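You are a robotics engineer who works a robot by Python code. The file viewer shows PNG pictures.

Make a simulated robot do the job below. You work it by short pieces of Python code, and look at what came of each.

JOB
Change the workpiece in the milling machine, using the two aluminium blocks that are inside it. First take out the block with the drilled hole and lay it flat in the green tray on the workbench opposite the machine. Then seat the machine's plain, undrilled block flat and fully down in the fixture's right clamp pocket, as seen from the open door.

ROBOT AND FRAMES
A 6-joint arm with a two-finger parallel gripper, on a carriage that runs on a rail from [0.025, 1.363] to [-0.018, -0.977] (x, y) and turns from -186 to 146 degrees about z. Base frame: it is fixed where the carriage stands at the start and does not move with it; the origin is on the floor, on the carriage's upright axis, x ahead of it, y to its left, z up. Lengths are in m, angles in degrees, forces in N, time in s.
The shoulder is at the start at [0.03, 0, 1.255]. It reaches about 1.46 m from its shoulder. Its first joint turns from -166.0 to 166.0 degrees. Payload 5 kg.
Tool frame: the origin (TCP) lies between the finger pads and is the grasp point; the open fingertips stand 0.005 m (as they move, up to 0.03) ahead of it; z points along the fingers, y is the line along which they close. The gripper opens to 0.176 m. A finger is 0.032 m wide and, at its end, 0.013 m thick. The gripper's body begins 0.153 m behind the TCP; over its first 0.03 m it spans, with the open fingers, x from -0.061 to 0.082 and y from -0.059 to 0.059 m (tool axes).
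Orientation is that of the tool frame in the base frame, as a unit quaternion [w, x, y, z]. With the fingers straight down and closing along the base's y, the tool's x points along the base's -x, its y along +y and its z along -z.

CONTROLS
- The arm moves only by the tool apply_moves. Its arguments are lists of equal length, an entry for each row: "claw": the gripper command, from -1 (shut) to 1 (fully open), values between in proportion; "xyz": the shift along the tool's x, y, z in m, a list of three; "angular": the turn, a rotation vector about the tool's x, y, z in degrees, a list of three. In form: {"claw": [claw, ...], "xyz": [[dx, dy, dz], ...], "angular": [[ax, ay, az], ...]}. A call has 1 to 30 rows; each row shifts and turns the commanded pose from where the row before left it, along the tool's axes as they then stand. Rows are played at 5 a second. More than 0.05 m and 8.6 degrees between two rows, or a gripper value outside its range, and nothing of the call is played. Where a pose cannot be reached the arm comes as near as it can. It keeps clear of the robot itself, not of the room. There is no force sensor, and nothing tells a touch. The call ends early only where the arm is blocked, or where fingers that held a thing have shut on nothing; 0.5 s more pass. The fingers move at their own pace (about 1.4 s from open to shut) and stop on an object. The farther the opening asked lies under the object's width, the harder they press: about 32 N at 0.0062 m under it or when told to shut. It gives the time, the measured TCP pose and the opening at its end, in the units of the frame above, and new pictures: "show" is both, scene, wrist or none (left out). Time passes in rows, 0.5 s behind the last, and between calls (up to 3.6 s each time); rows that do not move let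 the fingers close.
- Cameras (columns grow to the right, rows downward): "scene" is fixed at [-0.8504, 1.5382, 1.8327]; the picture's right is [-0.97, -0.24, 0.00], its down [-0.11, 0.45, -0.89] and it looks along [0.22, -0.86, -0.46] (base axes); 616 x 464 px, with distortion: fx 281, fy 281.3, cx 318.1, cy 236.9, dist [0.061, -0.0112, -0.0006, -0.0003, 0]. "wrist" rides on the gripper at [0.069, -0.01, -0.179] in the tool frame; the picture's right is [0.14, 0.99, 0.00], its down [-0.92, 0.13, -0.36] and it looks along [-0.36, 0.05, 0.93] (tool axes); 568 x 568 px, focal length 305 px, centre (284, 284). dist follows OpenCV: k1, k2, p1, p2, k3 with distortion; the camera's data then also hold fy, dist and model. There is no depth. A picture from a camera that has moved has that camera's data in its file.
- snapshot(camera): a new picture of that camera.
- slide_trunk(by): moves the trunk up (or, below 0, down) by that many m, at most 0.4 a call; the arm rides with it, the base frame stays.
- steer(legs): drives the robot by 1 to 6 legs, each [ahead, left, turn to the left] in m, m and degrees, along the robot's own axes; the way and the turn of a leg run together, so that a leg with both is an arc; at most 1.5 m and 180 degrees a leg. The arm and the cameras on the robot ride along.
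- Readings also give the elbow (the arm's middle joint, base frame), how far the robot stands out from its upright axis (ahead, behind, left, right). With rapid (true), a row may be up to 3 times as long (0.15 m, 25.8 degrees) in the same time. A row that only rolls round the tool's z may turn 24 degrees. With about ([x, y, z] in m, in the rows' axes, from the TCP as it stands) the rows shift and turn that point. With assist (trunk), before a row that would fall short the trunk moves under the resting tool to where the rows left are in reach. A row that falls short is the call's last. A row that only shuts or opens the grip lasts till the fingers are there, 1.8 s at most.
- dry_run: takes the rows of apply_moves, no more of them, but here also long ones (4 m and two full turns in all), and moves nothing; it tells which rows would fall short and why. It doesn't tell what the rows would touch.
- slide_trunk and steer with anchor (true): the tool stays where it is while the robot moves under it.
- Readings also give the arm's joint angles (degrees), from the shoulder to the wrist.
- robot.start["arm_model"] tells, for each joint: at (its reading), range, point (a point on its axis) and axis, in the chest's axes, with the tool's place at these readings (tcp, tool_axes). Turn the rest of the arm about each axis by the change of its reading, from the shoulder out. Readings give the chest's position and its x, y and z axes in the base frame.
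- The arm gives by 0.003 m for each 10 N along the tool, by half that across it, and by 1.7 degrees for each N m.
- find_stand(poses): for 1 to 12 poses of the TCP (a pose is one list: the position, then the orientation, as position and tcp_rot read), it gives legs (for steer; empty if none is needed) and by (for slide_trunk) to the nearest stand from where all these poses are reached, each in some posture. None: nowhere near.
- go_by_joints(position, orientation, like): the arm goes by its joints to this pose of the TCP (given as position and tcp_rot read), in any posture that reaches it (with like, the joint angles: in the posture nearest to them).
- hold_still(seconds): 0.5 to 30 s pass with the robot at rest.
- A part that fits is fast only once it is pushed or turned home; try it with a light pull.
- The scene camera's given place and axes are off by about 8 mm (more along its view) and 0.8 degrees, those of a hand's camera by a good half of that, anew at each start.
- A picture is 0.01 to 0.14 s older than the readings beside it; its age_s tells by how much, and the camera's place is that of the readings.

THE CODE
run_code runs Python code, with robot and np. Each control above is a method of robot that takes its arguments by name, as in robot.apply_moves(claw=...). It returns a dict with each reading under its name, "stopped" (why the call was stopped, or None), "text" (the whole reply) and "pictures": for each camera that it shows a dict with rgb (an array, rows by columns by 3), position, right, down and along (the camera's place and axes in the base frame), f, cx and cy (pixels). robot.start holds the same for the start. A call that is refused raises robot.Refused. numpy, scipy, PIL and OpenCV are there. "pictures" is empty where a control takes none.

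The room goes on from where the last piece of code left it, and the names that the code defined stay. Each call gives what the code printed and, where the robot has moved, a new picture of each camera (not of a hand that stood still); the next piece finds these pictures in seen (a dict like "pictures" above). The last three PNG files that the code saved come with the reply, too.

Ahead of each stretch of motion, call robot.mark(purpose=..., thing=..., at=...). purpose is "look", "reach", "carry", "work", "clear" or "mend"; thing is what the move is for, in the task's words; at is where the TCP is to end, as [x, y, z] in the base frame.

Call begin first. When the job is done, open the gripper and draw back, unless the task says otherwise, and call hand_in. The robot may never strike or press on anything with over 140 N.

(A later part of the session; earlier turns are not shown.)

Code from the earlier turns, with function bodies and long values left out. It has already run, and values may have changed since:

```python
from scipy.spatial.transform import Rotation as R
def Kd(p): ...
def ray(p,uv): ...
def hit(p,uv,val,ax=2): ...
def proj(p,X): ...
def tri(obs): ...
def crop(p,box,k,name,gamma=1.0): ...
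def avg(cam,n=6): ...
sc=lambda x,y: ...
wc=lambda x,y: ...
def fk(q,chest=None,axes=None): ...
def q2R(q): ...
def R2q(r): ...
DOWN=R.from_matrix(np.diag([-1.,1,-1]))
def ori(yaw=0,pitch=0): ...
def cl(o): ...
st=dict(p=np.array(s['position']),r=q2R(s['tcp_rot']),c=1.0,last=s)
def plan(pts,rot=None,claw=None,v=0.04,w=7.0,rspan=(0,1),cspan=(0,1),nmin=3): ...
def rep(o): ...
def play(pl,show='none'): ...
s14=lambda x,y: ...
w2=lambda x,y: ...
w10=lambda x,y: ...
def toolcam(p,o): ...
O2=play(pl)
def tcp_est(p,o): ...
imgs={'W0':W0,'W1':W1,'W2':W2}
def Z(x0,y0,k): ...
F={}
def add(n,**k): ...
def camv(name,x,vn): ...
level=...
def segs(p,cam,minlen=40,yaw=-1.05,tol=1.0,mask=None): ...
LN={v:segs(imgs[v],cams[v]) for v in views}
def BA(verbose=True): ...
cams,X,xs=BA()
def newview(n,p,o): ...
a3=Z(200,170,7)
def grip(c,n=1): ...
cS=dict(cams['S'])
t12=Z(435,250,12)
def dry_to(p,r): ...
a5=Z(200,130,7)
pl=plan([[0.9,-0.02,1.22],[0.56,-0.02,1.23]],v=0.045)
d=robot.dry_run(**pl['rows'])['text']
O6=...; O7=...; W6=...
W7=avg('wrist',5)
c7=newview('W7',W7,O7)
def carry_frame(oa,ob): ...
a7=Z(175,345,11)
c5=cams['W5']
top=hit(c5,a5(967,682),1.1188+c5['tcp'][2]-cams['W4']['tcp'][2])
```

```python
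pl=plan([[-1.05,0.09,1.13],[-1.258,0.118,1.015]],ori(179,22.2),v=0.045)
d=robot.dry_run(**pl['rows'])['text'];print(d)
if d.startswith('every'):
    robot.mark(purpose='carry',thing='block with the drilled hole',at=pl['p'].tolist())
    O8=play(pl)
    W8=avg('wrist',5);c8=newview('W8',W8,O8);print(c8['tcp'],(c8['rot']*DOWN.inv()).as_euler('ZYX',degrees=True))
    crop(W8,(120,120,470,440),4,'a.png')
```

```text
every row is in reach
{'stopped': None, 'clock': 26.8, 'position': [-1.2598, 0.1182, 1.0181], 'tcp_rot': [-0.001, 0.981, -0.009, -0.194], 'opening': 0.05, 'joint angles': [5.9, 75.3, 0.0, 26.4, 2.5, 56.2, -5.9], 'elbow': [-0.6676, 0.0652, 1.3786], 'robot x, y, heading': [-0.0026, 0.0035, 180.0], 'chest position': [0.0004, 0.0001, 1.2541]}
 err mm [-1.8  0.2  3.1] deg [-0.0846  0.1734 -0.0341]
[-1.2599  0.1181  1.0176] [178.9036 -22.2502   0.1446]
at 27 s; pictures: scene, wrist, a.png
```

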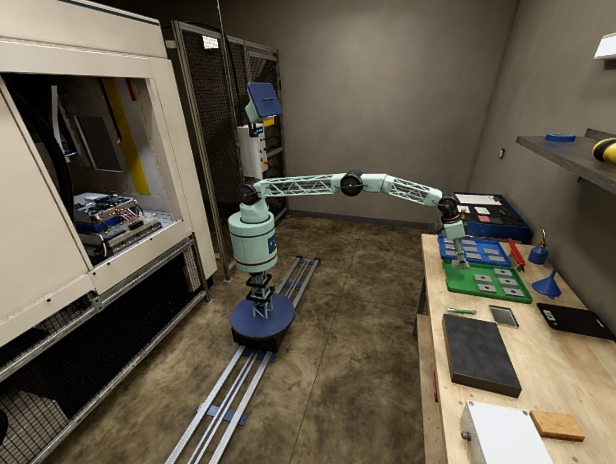

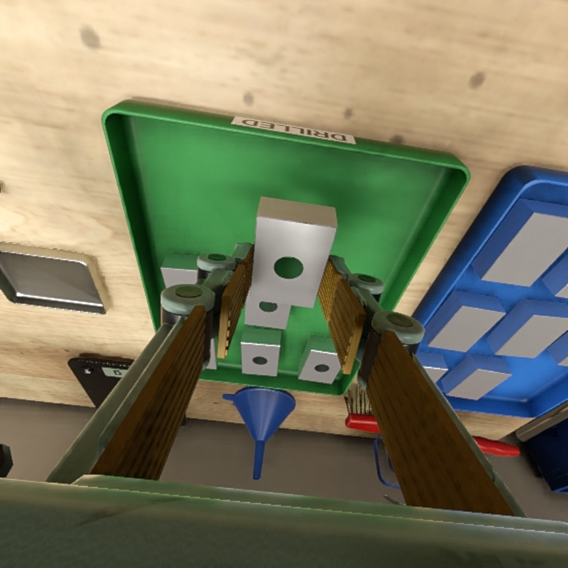

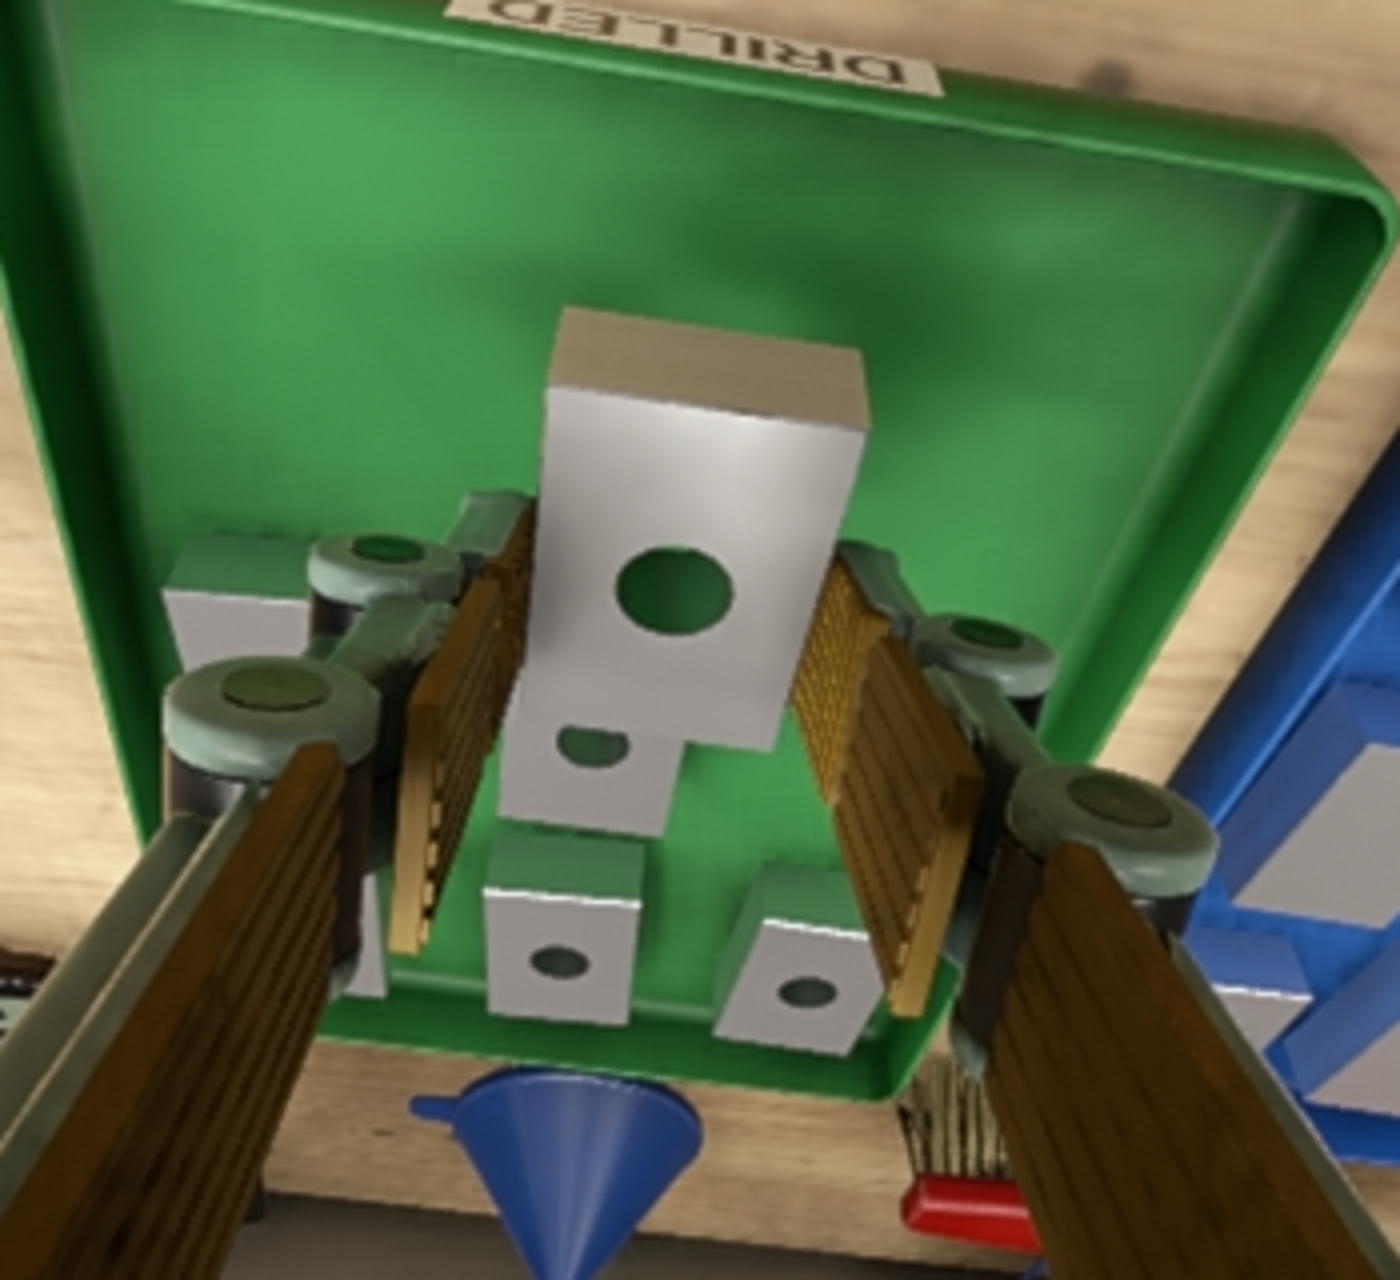

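```python
a8=Z(120,120,4);a6=Z(190,290,7)
newview('W6',W6,O6)
for n,u in dict(h0=(553,559),h1=(546,636),rs0=(366,779),rs1=(361,841),rs2=(356,896),bs=(647,723),bk=(483,966),br0=(457,203),br1=(545,253)).items(): add(n,W6=a6(*u))
add('t0',W8=a8(593,745));add('t3',W8=a8(559,962));add('t2',W8=a8(808,992))
add('k0',W7=a7(1063,131),W8=(477,79));add('k1',W7=a7(438,133),W8=(248,98));add('k2',W7=a7(737,168),W8=(348.5,113))
add('lab',W7=a7(750,288),W8=a8(944,96))
for v in ('W3','W4','W5','W6','W7','W8'):
    LN[v]=[l for l in segs(imgs[v],cams[v],tol=.7) if v!='W8']
cams,X,xs=BA()
for n in 'd0 d1 d2 d3 hole rs0 rs1 r0 r1 st1 j0 p0 p1 p2 p3 t0 t1 t2 t3 k0 k1 k2 lab'.split(): print(n,X[n],[round(float(np.linalg.norm(proj(cams[v],X[n])[0]-uv)),1) for v,uv in F[n].items()])
c8=cams['W8'];zt=X['t0'][2]
print([hit(c8,a8(*u),zt) for u in [(499,816),(662,836),(485,886),(641,902),(628,1024),(490,1011)]])
print('tcp above top',cams['W4']['tcp']-X['hole'])
```

```text
cost 216.49330826784896 yaw -0.9773569491067949 cam mm [ 1.3375 -3.4053 -0.3012] deg [-0.0542 -0.124  -0.586 ] scene [ 1.9764 -2.6805 -6.59  ] [ 0.4711 -0.1328  0.111 ] fing [0.0264 0.0003 0.0039 0.0007 0.0296 0.0003]
W0 [ 0.2317 -0.1223 -0.0231] [-0.0084  0.022  -0.0727]
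W1 [-0.014  -0.0083  0.4404] [0.0241 0.0678 0.0005]
W2 [ 0.1293 -0.3839 -0.3709] [-0.0439 -0.0142  0.0033]
W3 [ 0.196  -0.1138  0.325 ] [ 0.0164 -0.0143  0.0036]
W4 [-0.472   0.0543 -0.6434] [ 0.0471  0.0456 -0.0087]
W5 [-0.1818  0.2298  0.025 ] [ 0.0083  0.0321 -0.0109]
W7 [-0.     -0.0343  0.0058] [0.0814 0.0407 0.0539]
W8 [-0.0201  0.0334  0.0111] [ 0.0065  0.0023 -0.0205]
W6 [0.0228 0.3571 0.0923] [ 0.0529 -0.1423  0.0312]
d0 [ 1.0004 -0.0448  1.1184] [0.3, 0.3, 0.2]
d1 [1.001  0.0053 1.1184] [0.3, 0.3, 0.2]
d2 [1.077  0.0042 1.1184] [0.4, 0.2, 0.2]
d3 [ 1.0759 -0.046   1.1184] [0.5, 0.0, 0.1]
hole [ 1.0386 -0.0203  1.1184] [0.1, 0.2, 0.7, 0.2]
rs0 [ 0.9993 -0.056   1.1027] [0.2, 0.3, 0.1, 0.0, 0.0, 0.3]
rs1 [ 1.0373 -0.0566  1.1027] [0.1, 0.1, 0.1, 0.1]
r0 [ 0.9843 -0.0642  1.1036] [0.2, 0.2, 0.1, 0.2, 0.2]
r1 [ 0.9837 -0.047   1.1036] [0.5, 0.5, 0.1, 0.1, 0.1]
st1 [ 0.9846 -0.0024  1.1017] [0.8, 0.3, 0.1, 0.2, 0.3]
j0 [1.004  0.0098 1.1005] [0.4, 0.2]
p0 [1.1738 0.012  1.1111] [0.3, 0.1]
p1 [1.1783 0.0616 1.1111] [0.5, 0.2]
p2 [1.2544 0.0531 1.1111] [0.3, 0.1]
p3 [1.2481 0.0032 1.1111] [0.0, 0.0]
t0 [-1.3799  0.1286  0.9291] [0.2, 0.1, 0.0]
t1 [-1.3779  0.2146  0.9291] [0.1, 0.1]
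t2 [-1.4931  0.0445  0.9291] [0.2, 0.2, 0.1]
t3 [-1.4916  0.1309  0.9291] [0.2, 0.1, 0.0]
k0 [-1.1543  0.0042  0.8998] [0.2, 0.1]
k1 [-1.1868  0.1623  0.8996] [0.1, 0.0]
k2 [-1.1866  0.0862  0.9001] [0.1, 0.0]
lab [-1.1992  0.0803  0.926 ] [0.7, 0.1]
[array([-1.4162,  0.1537,  0.9291]), array([-1.4167,  0.1047,  0.9291]), array([-1.4524,  0.1571,  0.9291]), array([-1.4515,  0.1071,  0.9291]), array([-1.5273,  0.1035,  0.9291]), array([-1.5288,  0.1536,  0.9291])]
tcp above top [-0.0046 -0.0003  0.0226]
at 27 s; pictures: none, as the robot has not moved
```

```python
pl=plan([[-1.260,0.124,0.9485]],v=0.015)
d=robot.dry_run(**pl['rows'])['text'];print(d)
if d.startswith('every'):
    robot.mark(purpose='carry',thing='block with the drilled hole',at=pl['p'].tolist())
    O9=play(pl)
    W9=avg('wrist',4);c9=newview('W9',W9,O9);print(c9['tcp'],(c9['rot']*DOWN.inv()).as_euler('ZYX',degrees=True))
    crop(W9,(190,150,390,420),5,'a.png')
    for n in ('t0','t2','t3'): print(n,(proj(c9,X[n])[0]+.5-[190,150])*5)
```

```text
every row is in reach
{'stopped': None, 'clock': 28.7, 'position': [-1.2621, 0.1239, 0.9505], 'tcp_rot': [0.001, 0.981, -0.009, -0.192], 'opening': 0.05, 'joint angles': [6.1, 79.3, 0.0, 24.9, 2.6, 53.7, -6.3], 'elbow': [-0.6738, 0.072, 1.3335], 'robot x, y, heading': [-0.0026, 0.0035, 180.0], 'chest position': [0.0004, 0.0, 1.2541]}
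 err mm [-2.1 -0.1  2. ] deg [-0.3116 -0.0495  0.0097]
[-1.2626  0.123   0.9504] [178.9159 -22.1909   0.1652]
t0 [ 386.1136 1037.2682]
t2 [ 691.6741 1332.382 ]
t3 [ 338.2239 1293.047 ]
at 29 s; pictures: scene, wrist, a.png
```

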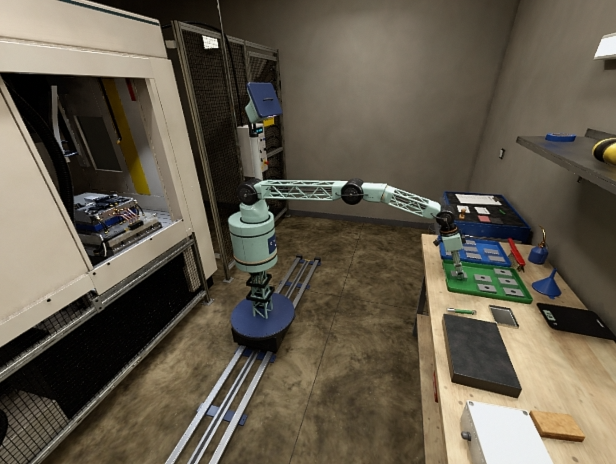

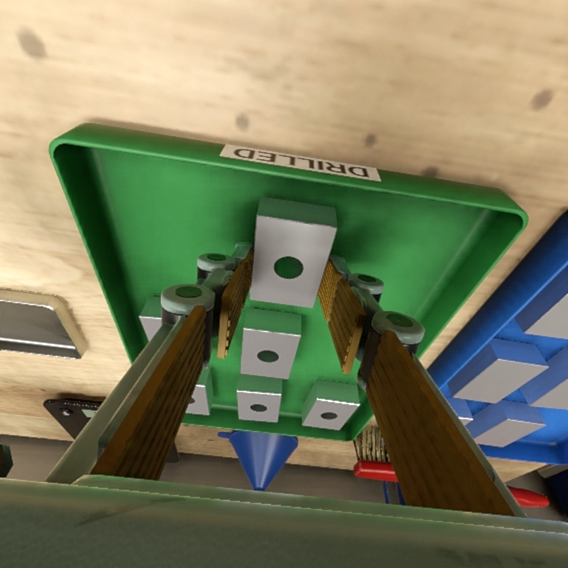

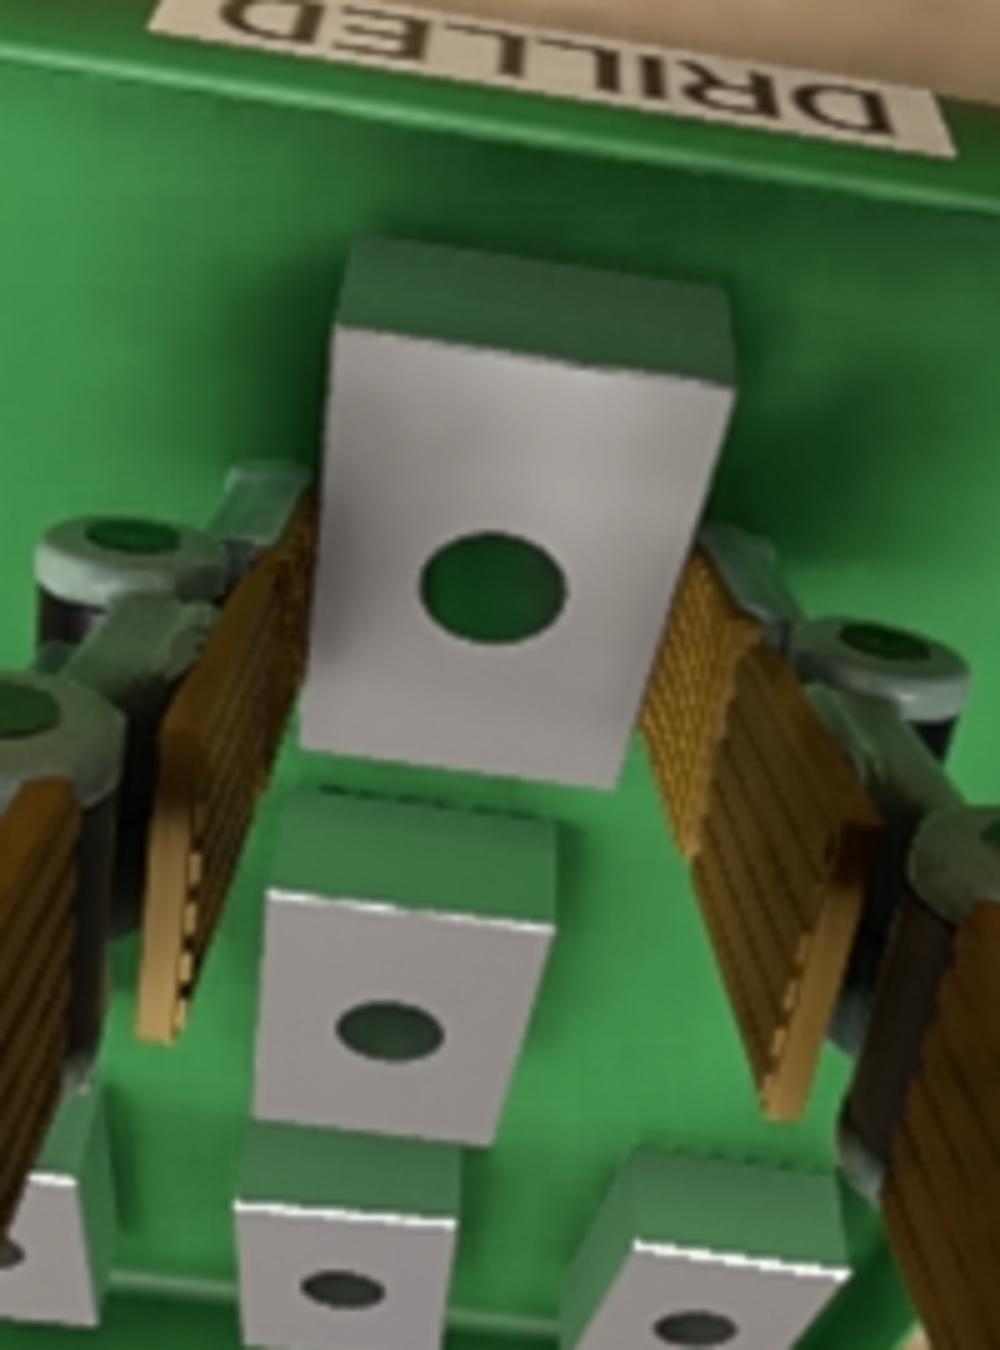

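```python
robot.mark(purpose='clear',thing='block with the drilled hole',at=[-0.56,0.0,1.25])
O10=grip(cl(0.075))
W10=avg('wrist',3);crop(W10,(190,150,390,420),5,'a.png')
pl=plan([[-1.252,0.123,1.0],[-1.05,0.09,1.13],[-0.56,0.0,1.25]],v=0.045);print(pl['Q'][:5])
d=robot.dry_run(**pl['rows'])['text'];print(d)
if d.startswith('every') and O10['opening']>0.07:
    O11=play(pl);print(O11['stands out'])
    W11=avg('wrist',3);crop(W11,(175,335,295,430),9,'b.png')
    if not O11['stopped']:
        robot.mark(purpose='reach',thing='plain block',at=[0.56,0.0,1.25])
        O12=robot.steer(legs=[[0,0,180]]);print(O12['text']);carry_frame(O11,O12);print(st['p'],(st['r']*DOWN.inv()).as_euler('ZYX',degrees=True))
        crop(avg('scene',5),(435,250,540,312),10,'c.png')
```

```text
{'stopped': None, 'clock': 29.4, 'position': [-1.2622, 0.1239, 0.9507], 'tcp_rot': [0.001, 0.981, -0.009, -0.192], 'opening': 0.0747, 'joint angles': [6.1, 79.3, 0.0, 25.0, 2.6, 53.6, -6.3], 'elbow': [-0.6738, 0.072, 1.3335], 'robot x, y, heading': [-0.0026, 0.0035, 180.0], 'chest position': [0.0004, 0.0, 1.2541]}
[[-1.26    0.124   0.9485]
 [-1.2595  0.124   0.9573]
 [-1.256   0.1235  0.9833]
 [-1.2397  0.1212  1.0235]
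 [-1.2083  0.1163  1.0536]]
every row is in reach
{'stopped': None, 'clock': 34.5, 'position': [-0.5613, 0.0005, 1.2498], 'tcp_rot': [0.001, 0.981, -0.009, -0.192], 'opening': 0.0747, 'joint angles': [-0.4, 3.2, 0.0, 139.0, -1.3, 15.6, 2.5], 'elbow': [-0.1122, 0.0023, 1.9026], 'robot x, y, heading': [-0.0025, 0.0035, 180.0], 'chest position': [0.0003, 0.0, 1.2541]}
 err mm [-1.3  0.5 -0.2] deg [-0.3116 -0.0495  0.0097]
[0.588, 0.247, 1.209, 1.595]
clock: 42.2
position: [0.5616, 0.0226, 1.25]
tcp_rot: [0.193, -0.01, 0.981, 0.002]
opening: 0.0747
joint angles: [-0.5, 3.2, 0.0, 138.9, -2.1, 15.7, 3.4]
elbow: [0.1111, 0.0054, 1.9013]
trunk travel left (down, up): [-0.222, 0.128]
robot x, y, heading: [0.0024, 0.0013, 2.2]
stands out: [0.588, 0.247, 1.598, 1.212]
chest position: [0.0004, 0.0, 1.2541]
chest axes: [[0.9993, 0.0377, 0.0], [-0.0377, 0.9993, 0.0], [0.0, 0.0, 1.0]]
[0.5602 0.0225 1.25  ] [  1.298 -22.2     0.   ]
at 42 s; pictures: scene, wrist, a.png, b.png, c.png
```

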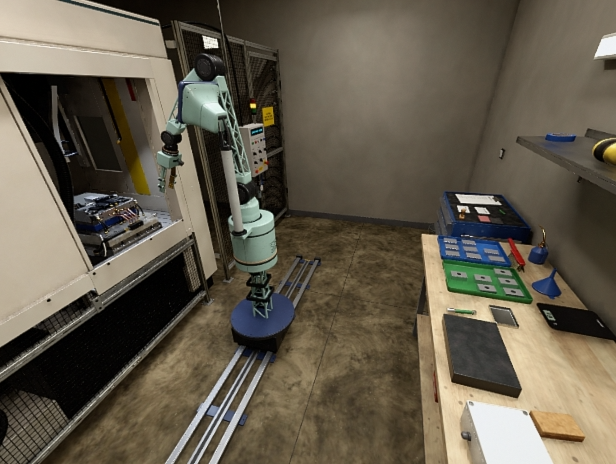

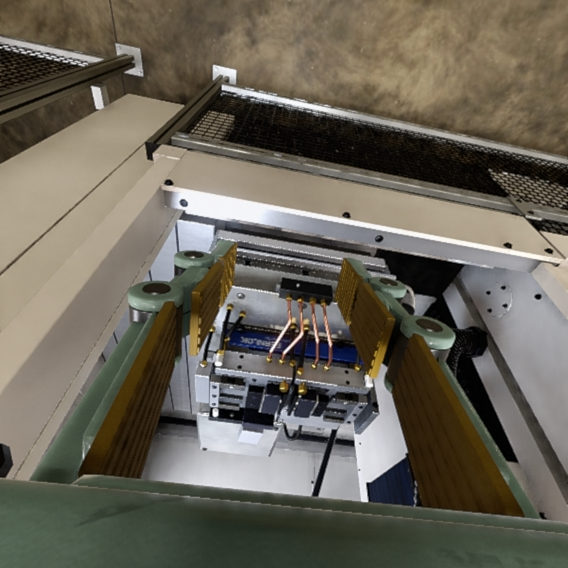

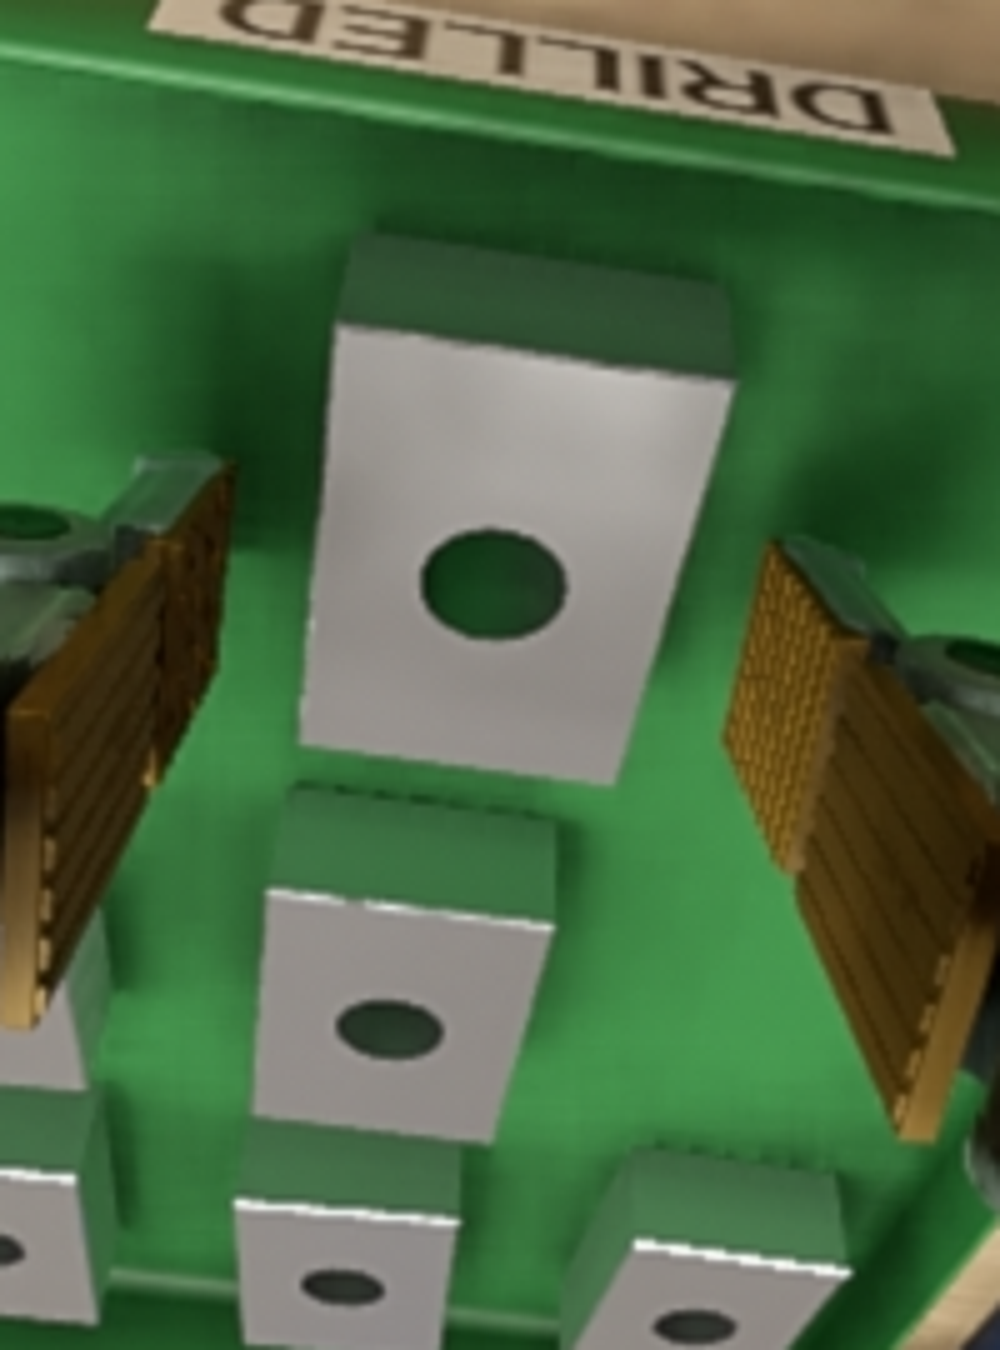

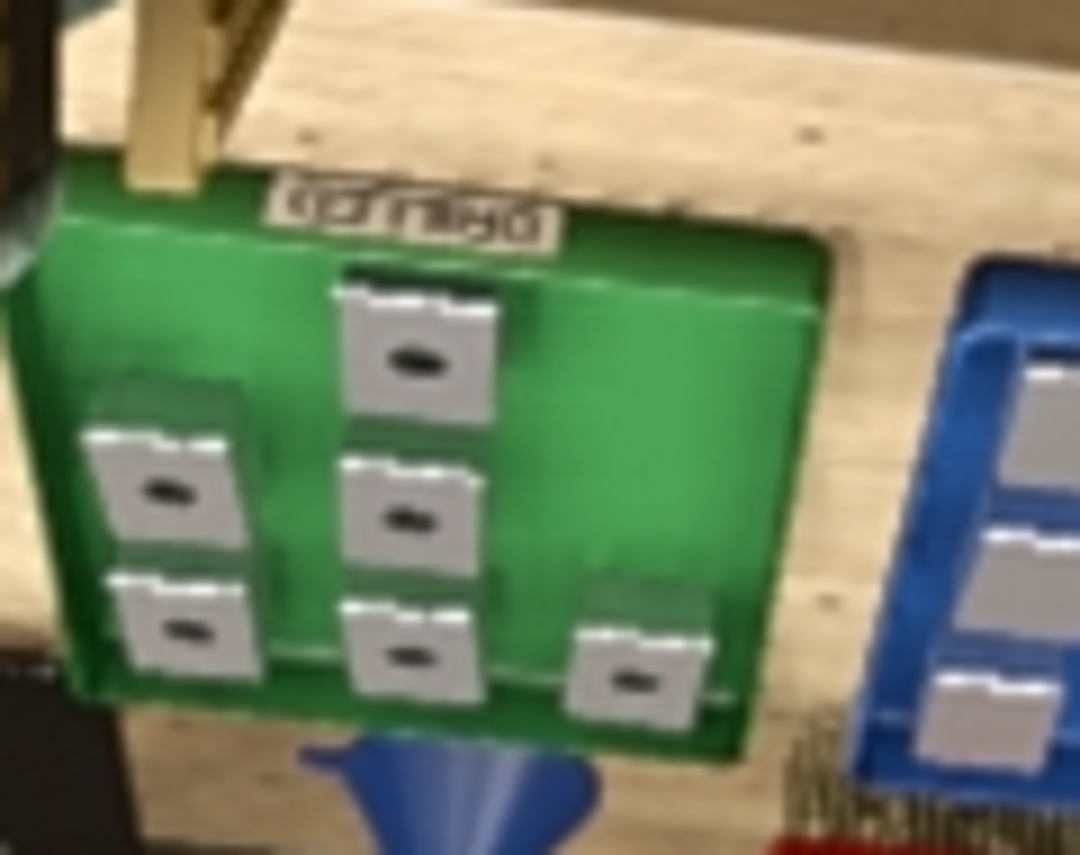

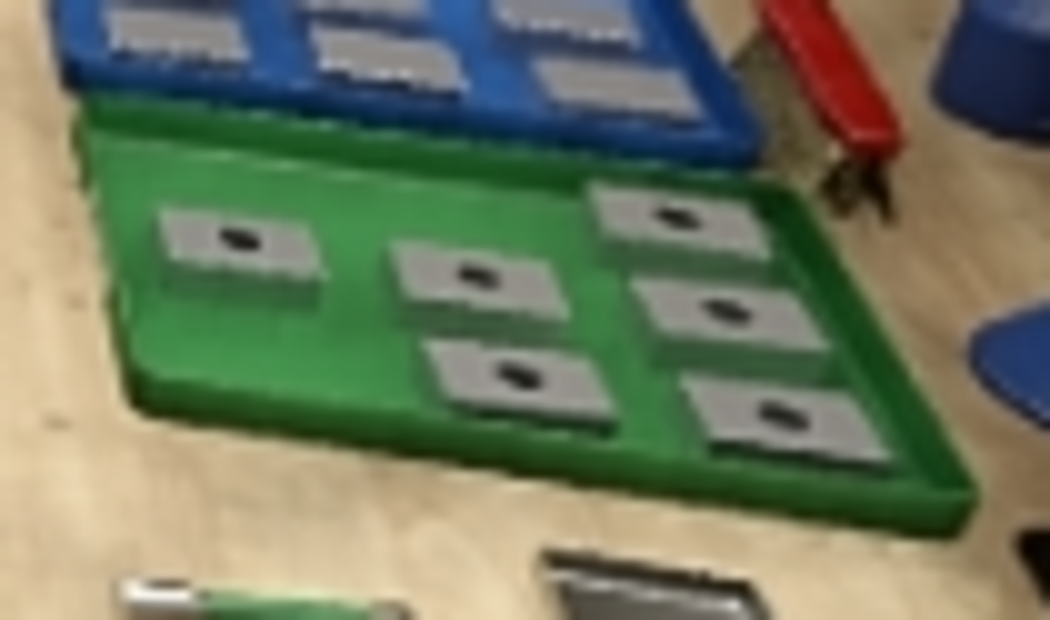

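```python
cS=cams['S'];TS=toolcam(cS,O2);s8=Z(40,100,8)
print('body',[hit(TS,s8(*u),0.06,1) for u in [(507,403),(507,465),(600,535),(600,455)]], 'tip',hit(TS,s8(575,712),0.046,1))
pl=plan([[0.85,0.02,1.245],[1.07,0.02,1.215]],ori(-5,22.2),v=0.045)
d=robot.dry_run(**pl['rows'])['text'];print(d)
if d.startswith('every'):
    robot.mark(purpose='reach',thing='plain block',at=pl['p'].tolist())
    O13=play(pl)
    W13=avg('wrist',6);c13=newview('W13',W13,O13);print(c13['tcp'],(c13['rot']*DOWN.inv()).as_euler('ZYX',degrees=True))
    crop(W13,(180,70,330,220),8,'a.png',0.7);crop(W13,(220,230,360,350),9,'b.png')
    for n in 'd0 d1 d2 d3 rs0 rs1 rs2 js0 js1 bs ss r0 r1 st1 bk pin j0 j2 o0 o1'.split(): print(n,(proj(c13,X[n])[0]+.5-[180,70])*8)
    for n in 'p0 p1 p2 p3'.split(): print(n,(proj(c13,X[n])[0]+.5-[220,230])*9)
```

```text
body [array([-0.0377,  0.06  , -0.2326]), array([-0.038,  0.06 , -0.178]), array([ 0.0436,  0.06  , -0.1594]), array([ 0.0422,  0.06  , -0.2305])] tip [0.0113 0.046  0.0348]
every row is in reach
{'stopped': None, 'clock': 46.1, 'position': [1.0703, 0.0184, 1.2156], 'tcp_rot': [0.192, 0.041, 0.981, -0.009], 'opening': 0.0747, 'joint angles': [0.3, 43.1, 0.0, 74.1, -4.0, 40.8, 9.2], 'elbow': [0.5088, 0.0162, 1.6976], 'robot x, y, heading': [0.0024, 0.0013, 2.1], 'chest position': [0.0003, 0.0, 1.2541]}
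 err mm [ 0.3 -1.6  0.6] deg [-0.1051  0.0568  0.192 ]
[1.0706 0.019  1.2151] [ -4.7816 -22.202   -0.1655]
d0 [245.4635 341.1937]
d1 [810.9136 391.4236]
d2 [ 767.4422 1148.7299]
d3 [ 312.32   1105.1403]
rs0 [163.5242 271.6804]
rs1 [207.2384 686.27  ]
rs2 [ 242.4066 1024.6853]
js0 [1013.3179  586.957 ]
js1 [971.5509 932.648 ]
bs [980.7436 116.1618]
ss [529.6769 197.7205]
r0 [45.1228 75.2847]
r1 [238.575   82.3466]
st1 [745.1813 128.1031]
bk [ 597.9571 1335.5984]
pin [ 297.0573 1309.4169]
j0 [867.8167 374.8209]
j2 [1098.6772 1075.1198]
o0 [-222.5146  183.7674]
o1 [ 57.6962 203.7143]
p0 [543.5769 516.0935]
p1 [937.3122 572.5585]
p2 [803.0994 938.7079]
p3 [458.3405 884.2245]
at 46 s; pictures: scene, wrist, a.png, b.png
```

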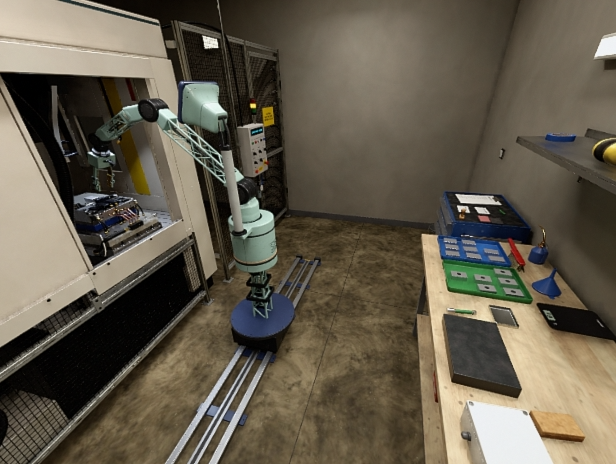

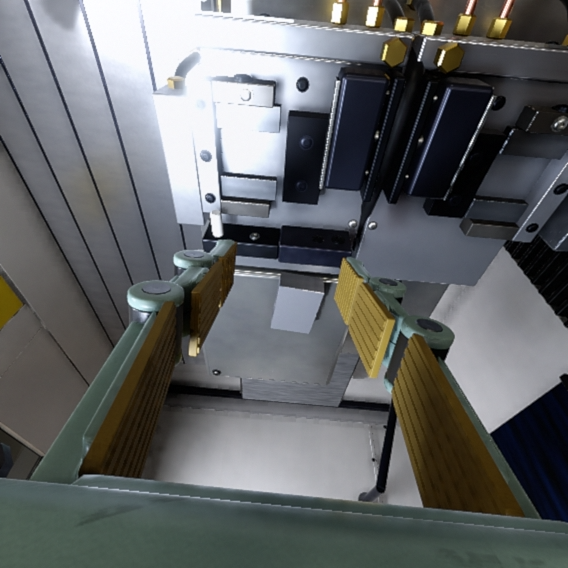

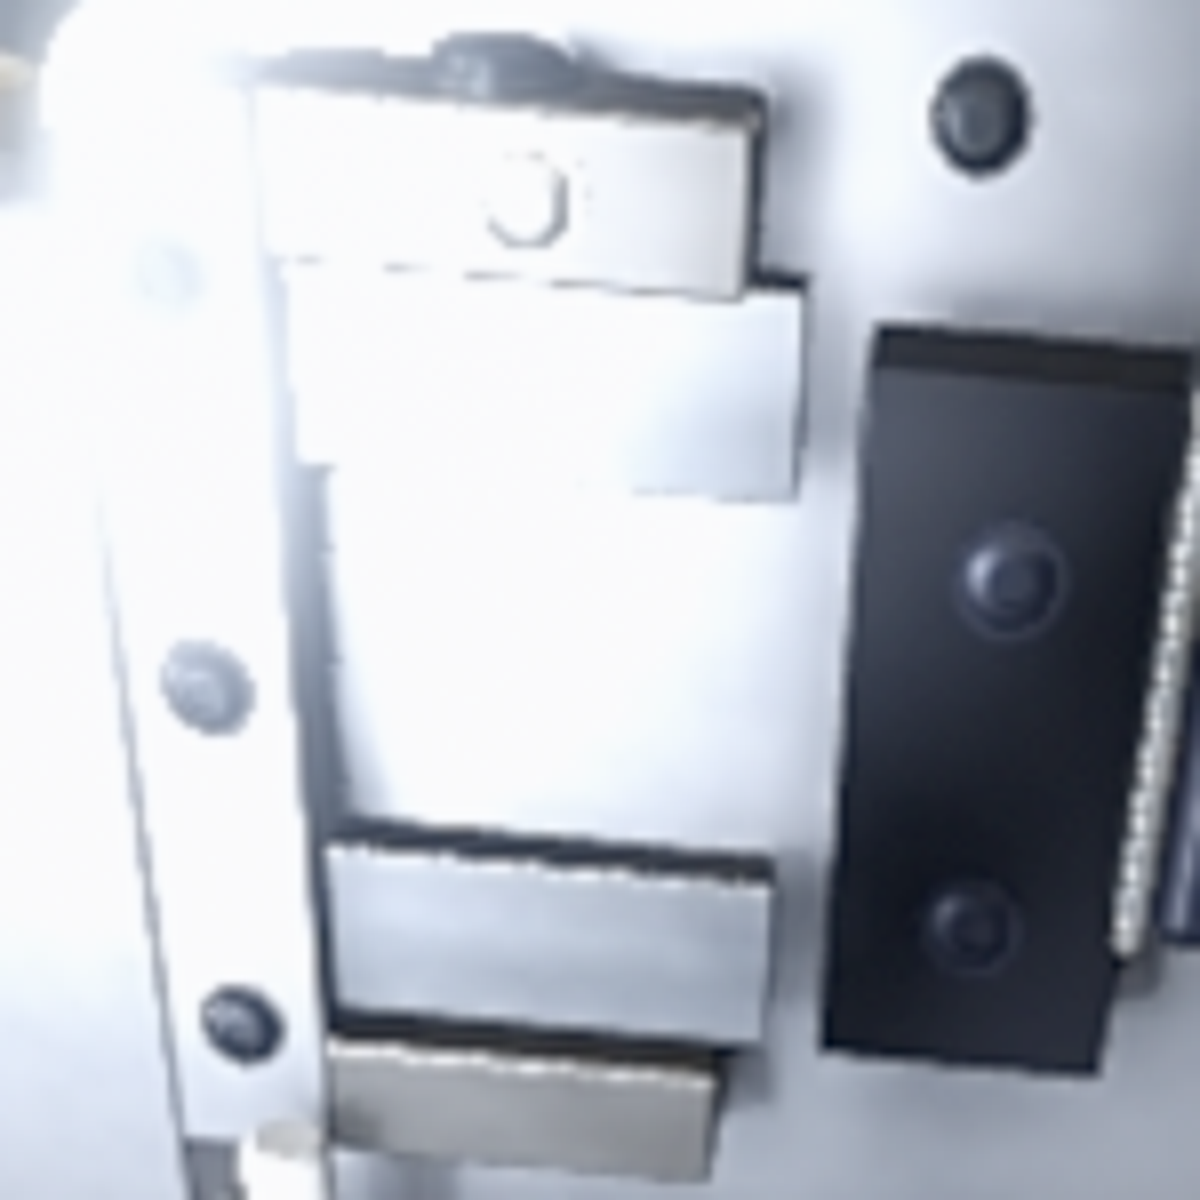

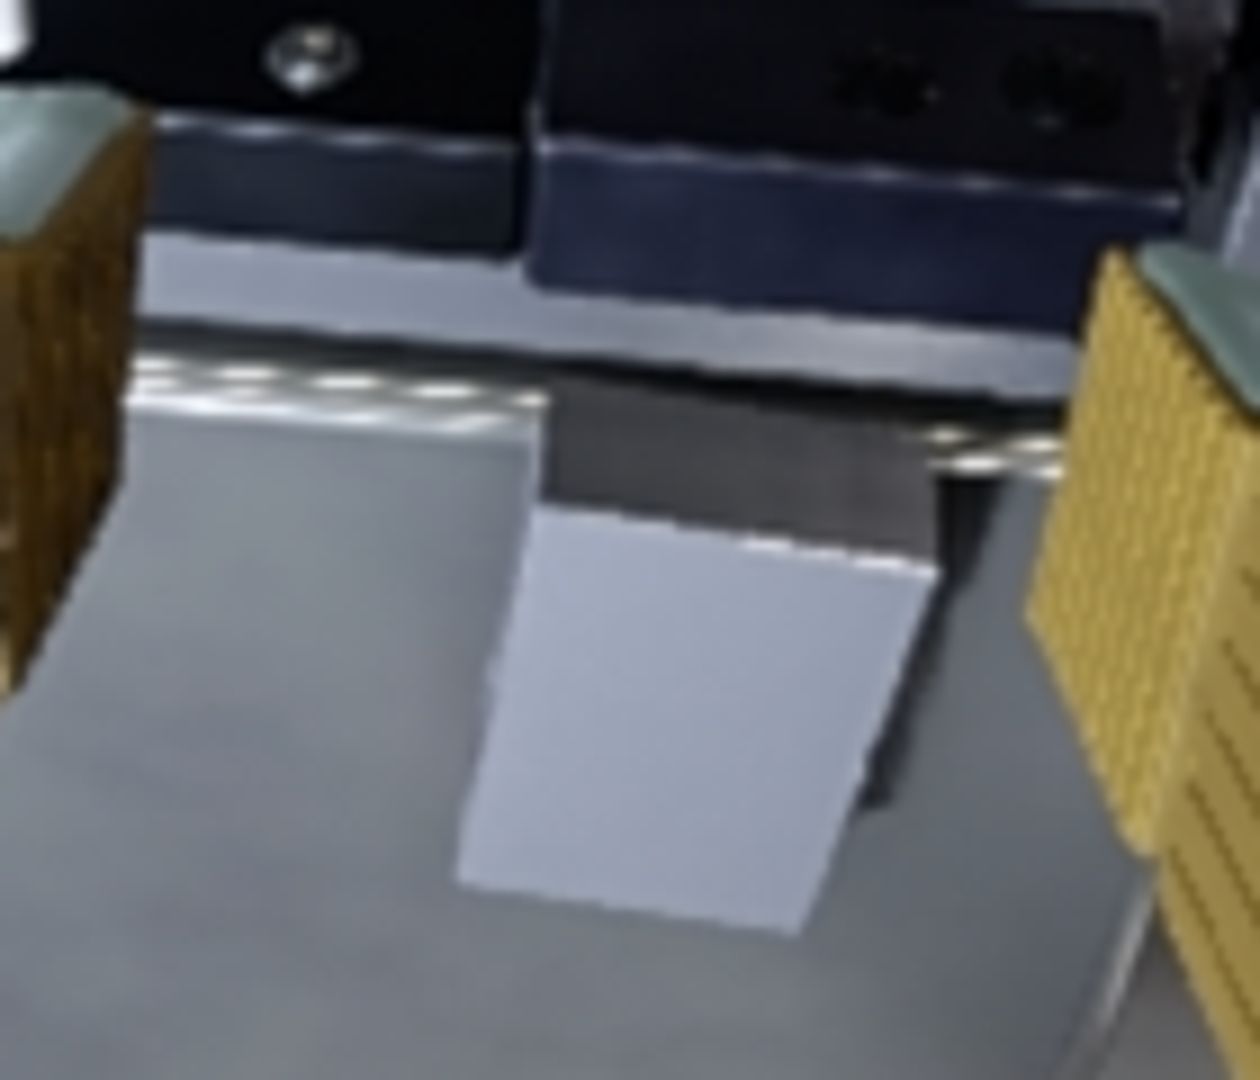

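```python
a13=Z(180,70,8);b13=Z(220,230,9)
for n,u in dict(rs1=(208,688),rs2=(243,1025),js0=(1012,582),js1=(971,928),bs=(981,117),ss=(528,198),st1=(750,124),j0=(871,364),j2=(1098,1076)).items(): add(n,W13=a13(*u))
for n,u in dict(p0=(537,508),p1=(938,569),p2=(798,935),p3=(455,881),bk=(311,56)).items(): add(n,W13=b13(*u))
add('st2',W13=a13(742,298),W5=a5(848,278),W3=a3(885,263))
add('pad1',W13=a13(803,291),W5=a5(884,233));add('pad2',W13=a13(795,500),W5=a5(852,415))
add('bst1',W13=a13(718,1076),W6=a6(535,912))
add('p0',W3=(303,366));add('p2',W3=(326,405));add('p3',W3=(285.5,399.5))
LN['W13']=segs(W13,c13,tol=.7)
cams,X,xs=BA();c13=cams['W13']
for n in 'd0 d1 d2 d3 hole rs1 r1 st1 st2 bst1 pad1 pad2 j0 j2 p0 p1 p2 p3'.split(): print(n,X[n],[round(float(np.linalg.norm(proj(cams[v],X[n])[0]-uv)),1) for v,uv in F[n].items()])
D0=np.mean([X['d%d'%i] for i in range(4)],0);Rm=R.from_euler('z',-1.0,degrees=True)
loc=lambda P:Rm.inv().apply(np.array(P)-D0)*1000
print('D0',D0,loc([X['d%d'%i] for i in range(4)]))
zs=X['st1'][2]
print('front stop',loc([hit(c13,a13(*u),zs) for u in [(300,260),(490,276),(742,298)]]))
print('back stop',loc([hit(c13,a13(*u),zs) for u in [(335,1042),(718,1074)]]))
print('rail',loc([hit(c13,a13(*u),X['r1'][2]) for u in [(268,300),(291,650),(320,1030)]]))
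print('jaw',loc([hit(c13,a13(*u),X['j0'][2]) for u in [(871,364),(820,1050)]]))
PP=np.array([X['p%d'%i] for i in range(4)]);P0=PP.mean(0);e=(PP[3]+PP[2]-PP[0]-PP[1])/2;f=(PP[1]+PP[2]-PP[0]-PP[3])/2
print(P0,np.linalg.norm(e),np.linalg.norm(f),np.degrees(np.arctan2(e[1],e[0])),np.degrees(np.arctan2(-f[0],f[1])))
```

```text
cost 251.4967532518495 yaw -0.9715061615646086 cam mm [ 1.3369 -3.3786 -0.3907] deg [-0.0469 -0.1208 -0.5859] scene [ 1.9536 -2.6828 -6.5766] [ 0.4692 -0.1376  0.1078] fing [0.0263 0.0003 0.0038 0.0007 0.0296 0.0003]
W0 [ 0.2442 -0.1255 -0.0205] [-0.0021  0.0182 -0.0675]
W1 [-0.0037 -0.0245  0.478 ] [0.0252 0.0639 0.0071]
W2 [ 0.0965 -0.3516 -0.4088] [-0.0437 -0.0132  0.0196]
W3 [ 0.1305 -0.1661  0.4715] [ 0.0335 -0.0132 -0.011 ]
W4 [-0.5047  0.0558 -0.6108] [ 0.0483  0.0452 -0.0022]
W5 [-0.1873  0.2217  0.0192] [ 0.0073  0.0256 -0.003 ]
W7 [-0.0003 -0.0341  0.0067] [0.0787 0.0415 0.058 ]
W8 [-0.0197  0.0332  0.0103] [ 0.0066  0.0023 -0.02  ]
W6 [0.0157 0.3791 0.1102] [ 0.0547 -0.1504  0.0392]
W9 [ 0. -0. -0.] [0. 0. 0.]
W13 [ 0.0923  0.0422 -0.09  ] [-0.0258  0.0145 -0.0399]
d0 [ 1.0001 -0.0448  1.1189] [0.3, 0.3, 0.3]
d1 [1.0007 0.0053 1.1189] [0.4, 0.3, 0.2]
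d2 [1.0766 0.0041 1.1189] [0.4, 0.1, 0.2]
d3 [ 1.0756 -0.046   1.1189] [0.5, 0.1, 0.1]
hole [ 1.0383 -0.0204  1.1189] [0.1, 0.2, 0.7, 0.1]
rs1 [ 1.0373 -0.0566  1.1028] [0.1, 0.1, 0.2, 0.1, 0.1]
r1 [ 0.9836 -0.047   1.1037] [0.5, 0.5, 0.1, 0.1, 0.2]
st1 [ 0.9845 -0.0023  1.1019] [0.7, 0.3, 0.2, 0.2, 0.4, 0.7]
st2 [ 0.998  -0.0021  1.1018] [0.2, 0.2, 0.2]
bst1 [ 1.0785 -0.003   1.1006] [0.1, 0.2]
pad1 [1.0023 0.0026 1.0784] [0.9, 1.7]
pad2 [1.0178 0.0029 1.094 ] [0.3, 0.3]
j0 [1.003  0.0099 1.1015] [0.4, 0.6, 0.3]
j2 [1.0742 0.0406 1.1015] [0.3, 0.5, 0.2, 0.2]
p0 [1.1696 0.0115 1.1138] [0.2, 0.5, 0.4, 0.6]
p1 [1.1749 0.0608 1.1138] [0.7, 0.2, 0.1]
p2 [1.2495 0.0523 1.1138] [0.2, 0.2, 0.5, 1.1]
p3 [1.2439 0.0031 1.1139] [0.1, 0.2, 0.3, 0.7]
D0 [ 1.0383 -0.0204  1.1189] [[-37.7113 -25.1209   0.0033]
 [-37.9668  24.9656  -0.0085]
 [ 37.9404  25.1047  -0.0025]
 [ 37.7377 -24.9494   0.0078]]
front stop [[-40.2178 -23.6085 -16.9903]
 [-40.376   -5.9635 -16.9903]
 [-40.5217  17.4444 -16.9903]]
back stop [[ 39.4386 -25.962  -16.9903]
 [ 39.0185  18.2354 -16.9903]]
rail [[-37.121  -26.4317 -15.1165]
 [ -5.2692 -26.9261 -15.1165]
 [ 37.0576 -27.1207 -15.1165]]
jaw [[-35.939   29.7942 -17.3427]
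 [ 35.0102  29.7244 -17.3427]]
[1.2095 0.032  1.1138] 0.0748989223118463 0.04956744399505707 -6.49778535390397 -6.289705863479873
at 46 s; pictures: none, as the robot has not moved
```

```python
pl=plan([[1.165,0.035,1.178],[1.2062,0.033,1.1325]],ori(-6.5,22.2),claw=cl(0.068),v=0.025,rspan=(0,.6),cspan=(0,.5));print(pl['Q'])
d=robot.dry_run(**pl['rows'])['text'];print(d)
if d.startswith('every'):
    robot.mark(purpose='reach',thing='plain block',at=pl['p'].tolist())
    O14=play(pl)
    W14=avg('wrist',6);c14=newview('W14',W14,O14);print(c14['tcp'],(c14['rot']*DOWN.inv()).as_euler('ZYX',degrees=True))
    crop(W14,(200,170,380,350),7,'a.png',0.9);crop(avg('scene',3),(40,100,190,250),8,'b.png',0.7)
    for n in 'p0 p1 p2 p3'.split(): print(n,(proj(c14,X[n])[0]+.5-[200,170])*7)
```

```text
[[1.07   0.02   1.215 ]
 [1.0742 0.021  1.2145]
 [1.0868 0.0239 1.2123]
 [1.1075 0.0283 1.2067]
 [1.1275 0.0318 1.1988]
 [1.1469 0.0341 1.189 ]
 [1.1656 0.035  1.1776]
 [1.1822 0.0349 1.1635]
 [1.1962 0.0342 1.1468]
 [1.2038 0.0334 1.1361]
 [1.2062 0.033  1.1325]]
every row is in reach
{'stopped': None, 'clock': 48.4, 'position': [1.2039, 0.0299, 1.1461], 'tcp_rot': [0.19, 0.054, 0.98, -0.026], 'opening': 0.0683, 'joint angles': [-0.8, 60.7, 0.0, 44.6, -6.6, 53.5, 12.3], 'elbow': [0.6176, 0.0301, 1.5324], 'robot x, y, heading': [0.0024, 0.0013, 2.1], 'chest position': [-0.0023, -0.0002, 1.2552]}
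 err mm [-2.3 -3.1 13.6] deg [-1.7151  0.3529 -0.15  ]
[1.2035 0.0299 1.1461] [ -5.9898 -22.0076  -1.9763]
p0 [453.1788 282.382 ]
p1 [987.3297 366.8451]
p2 [818.0863 920.9054]
p3 [394.5944 855.0243]
at 48 s; pictures: scene, wrist, a.png, b.png
```

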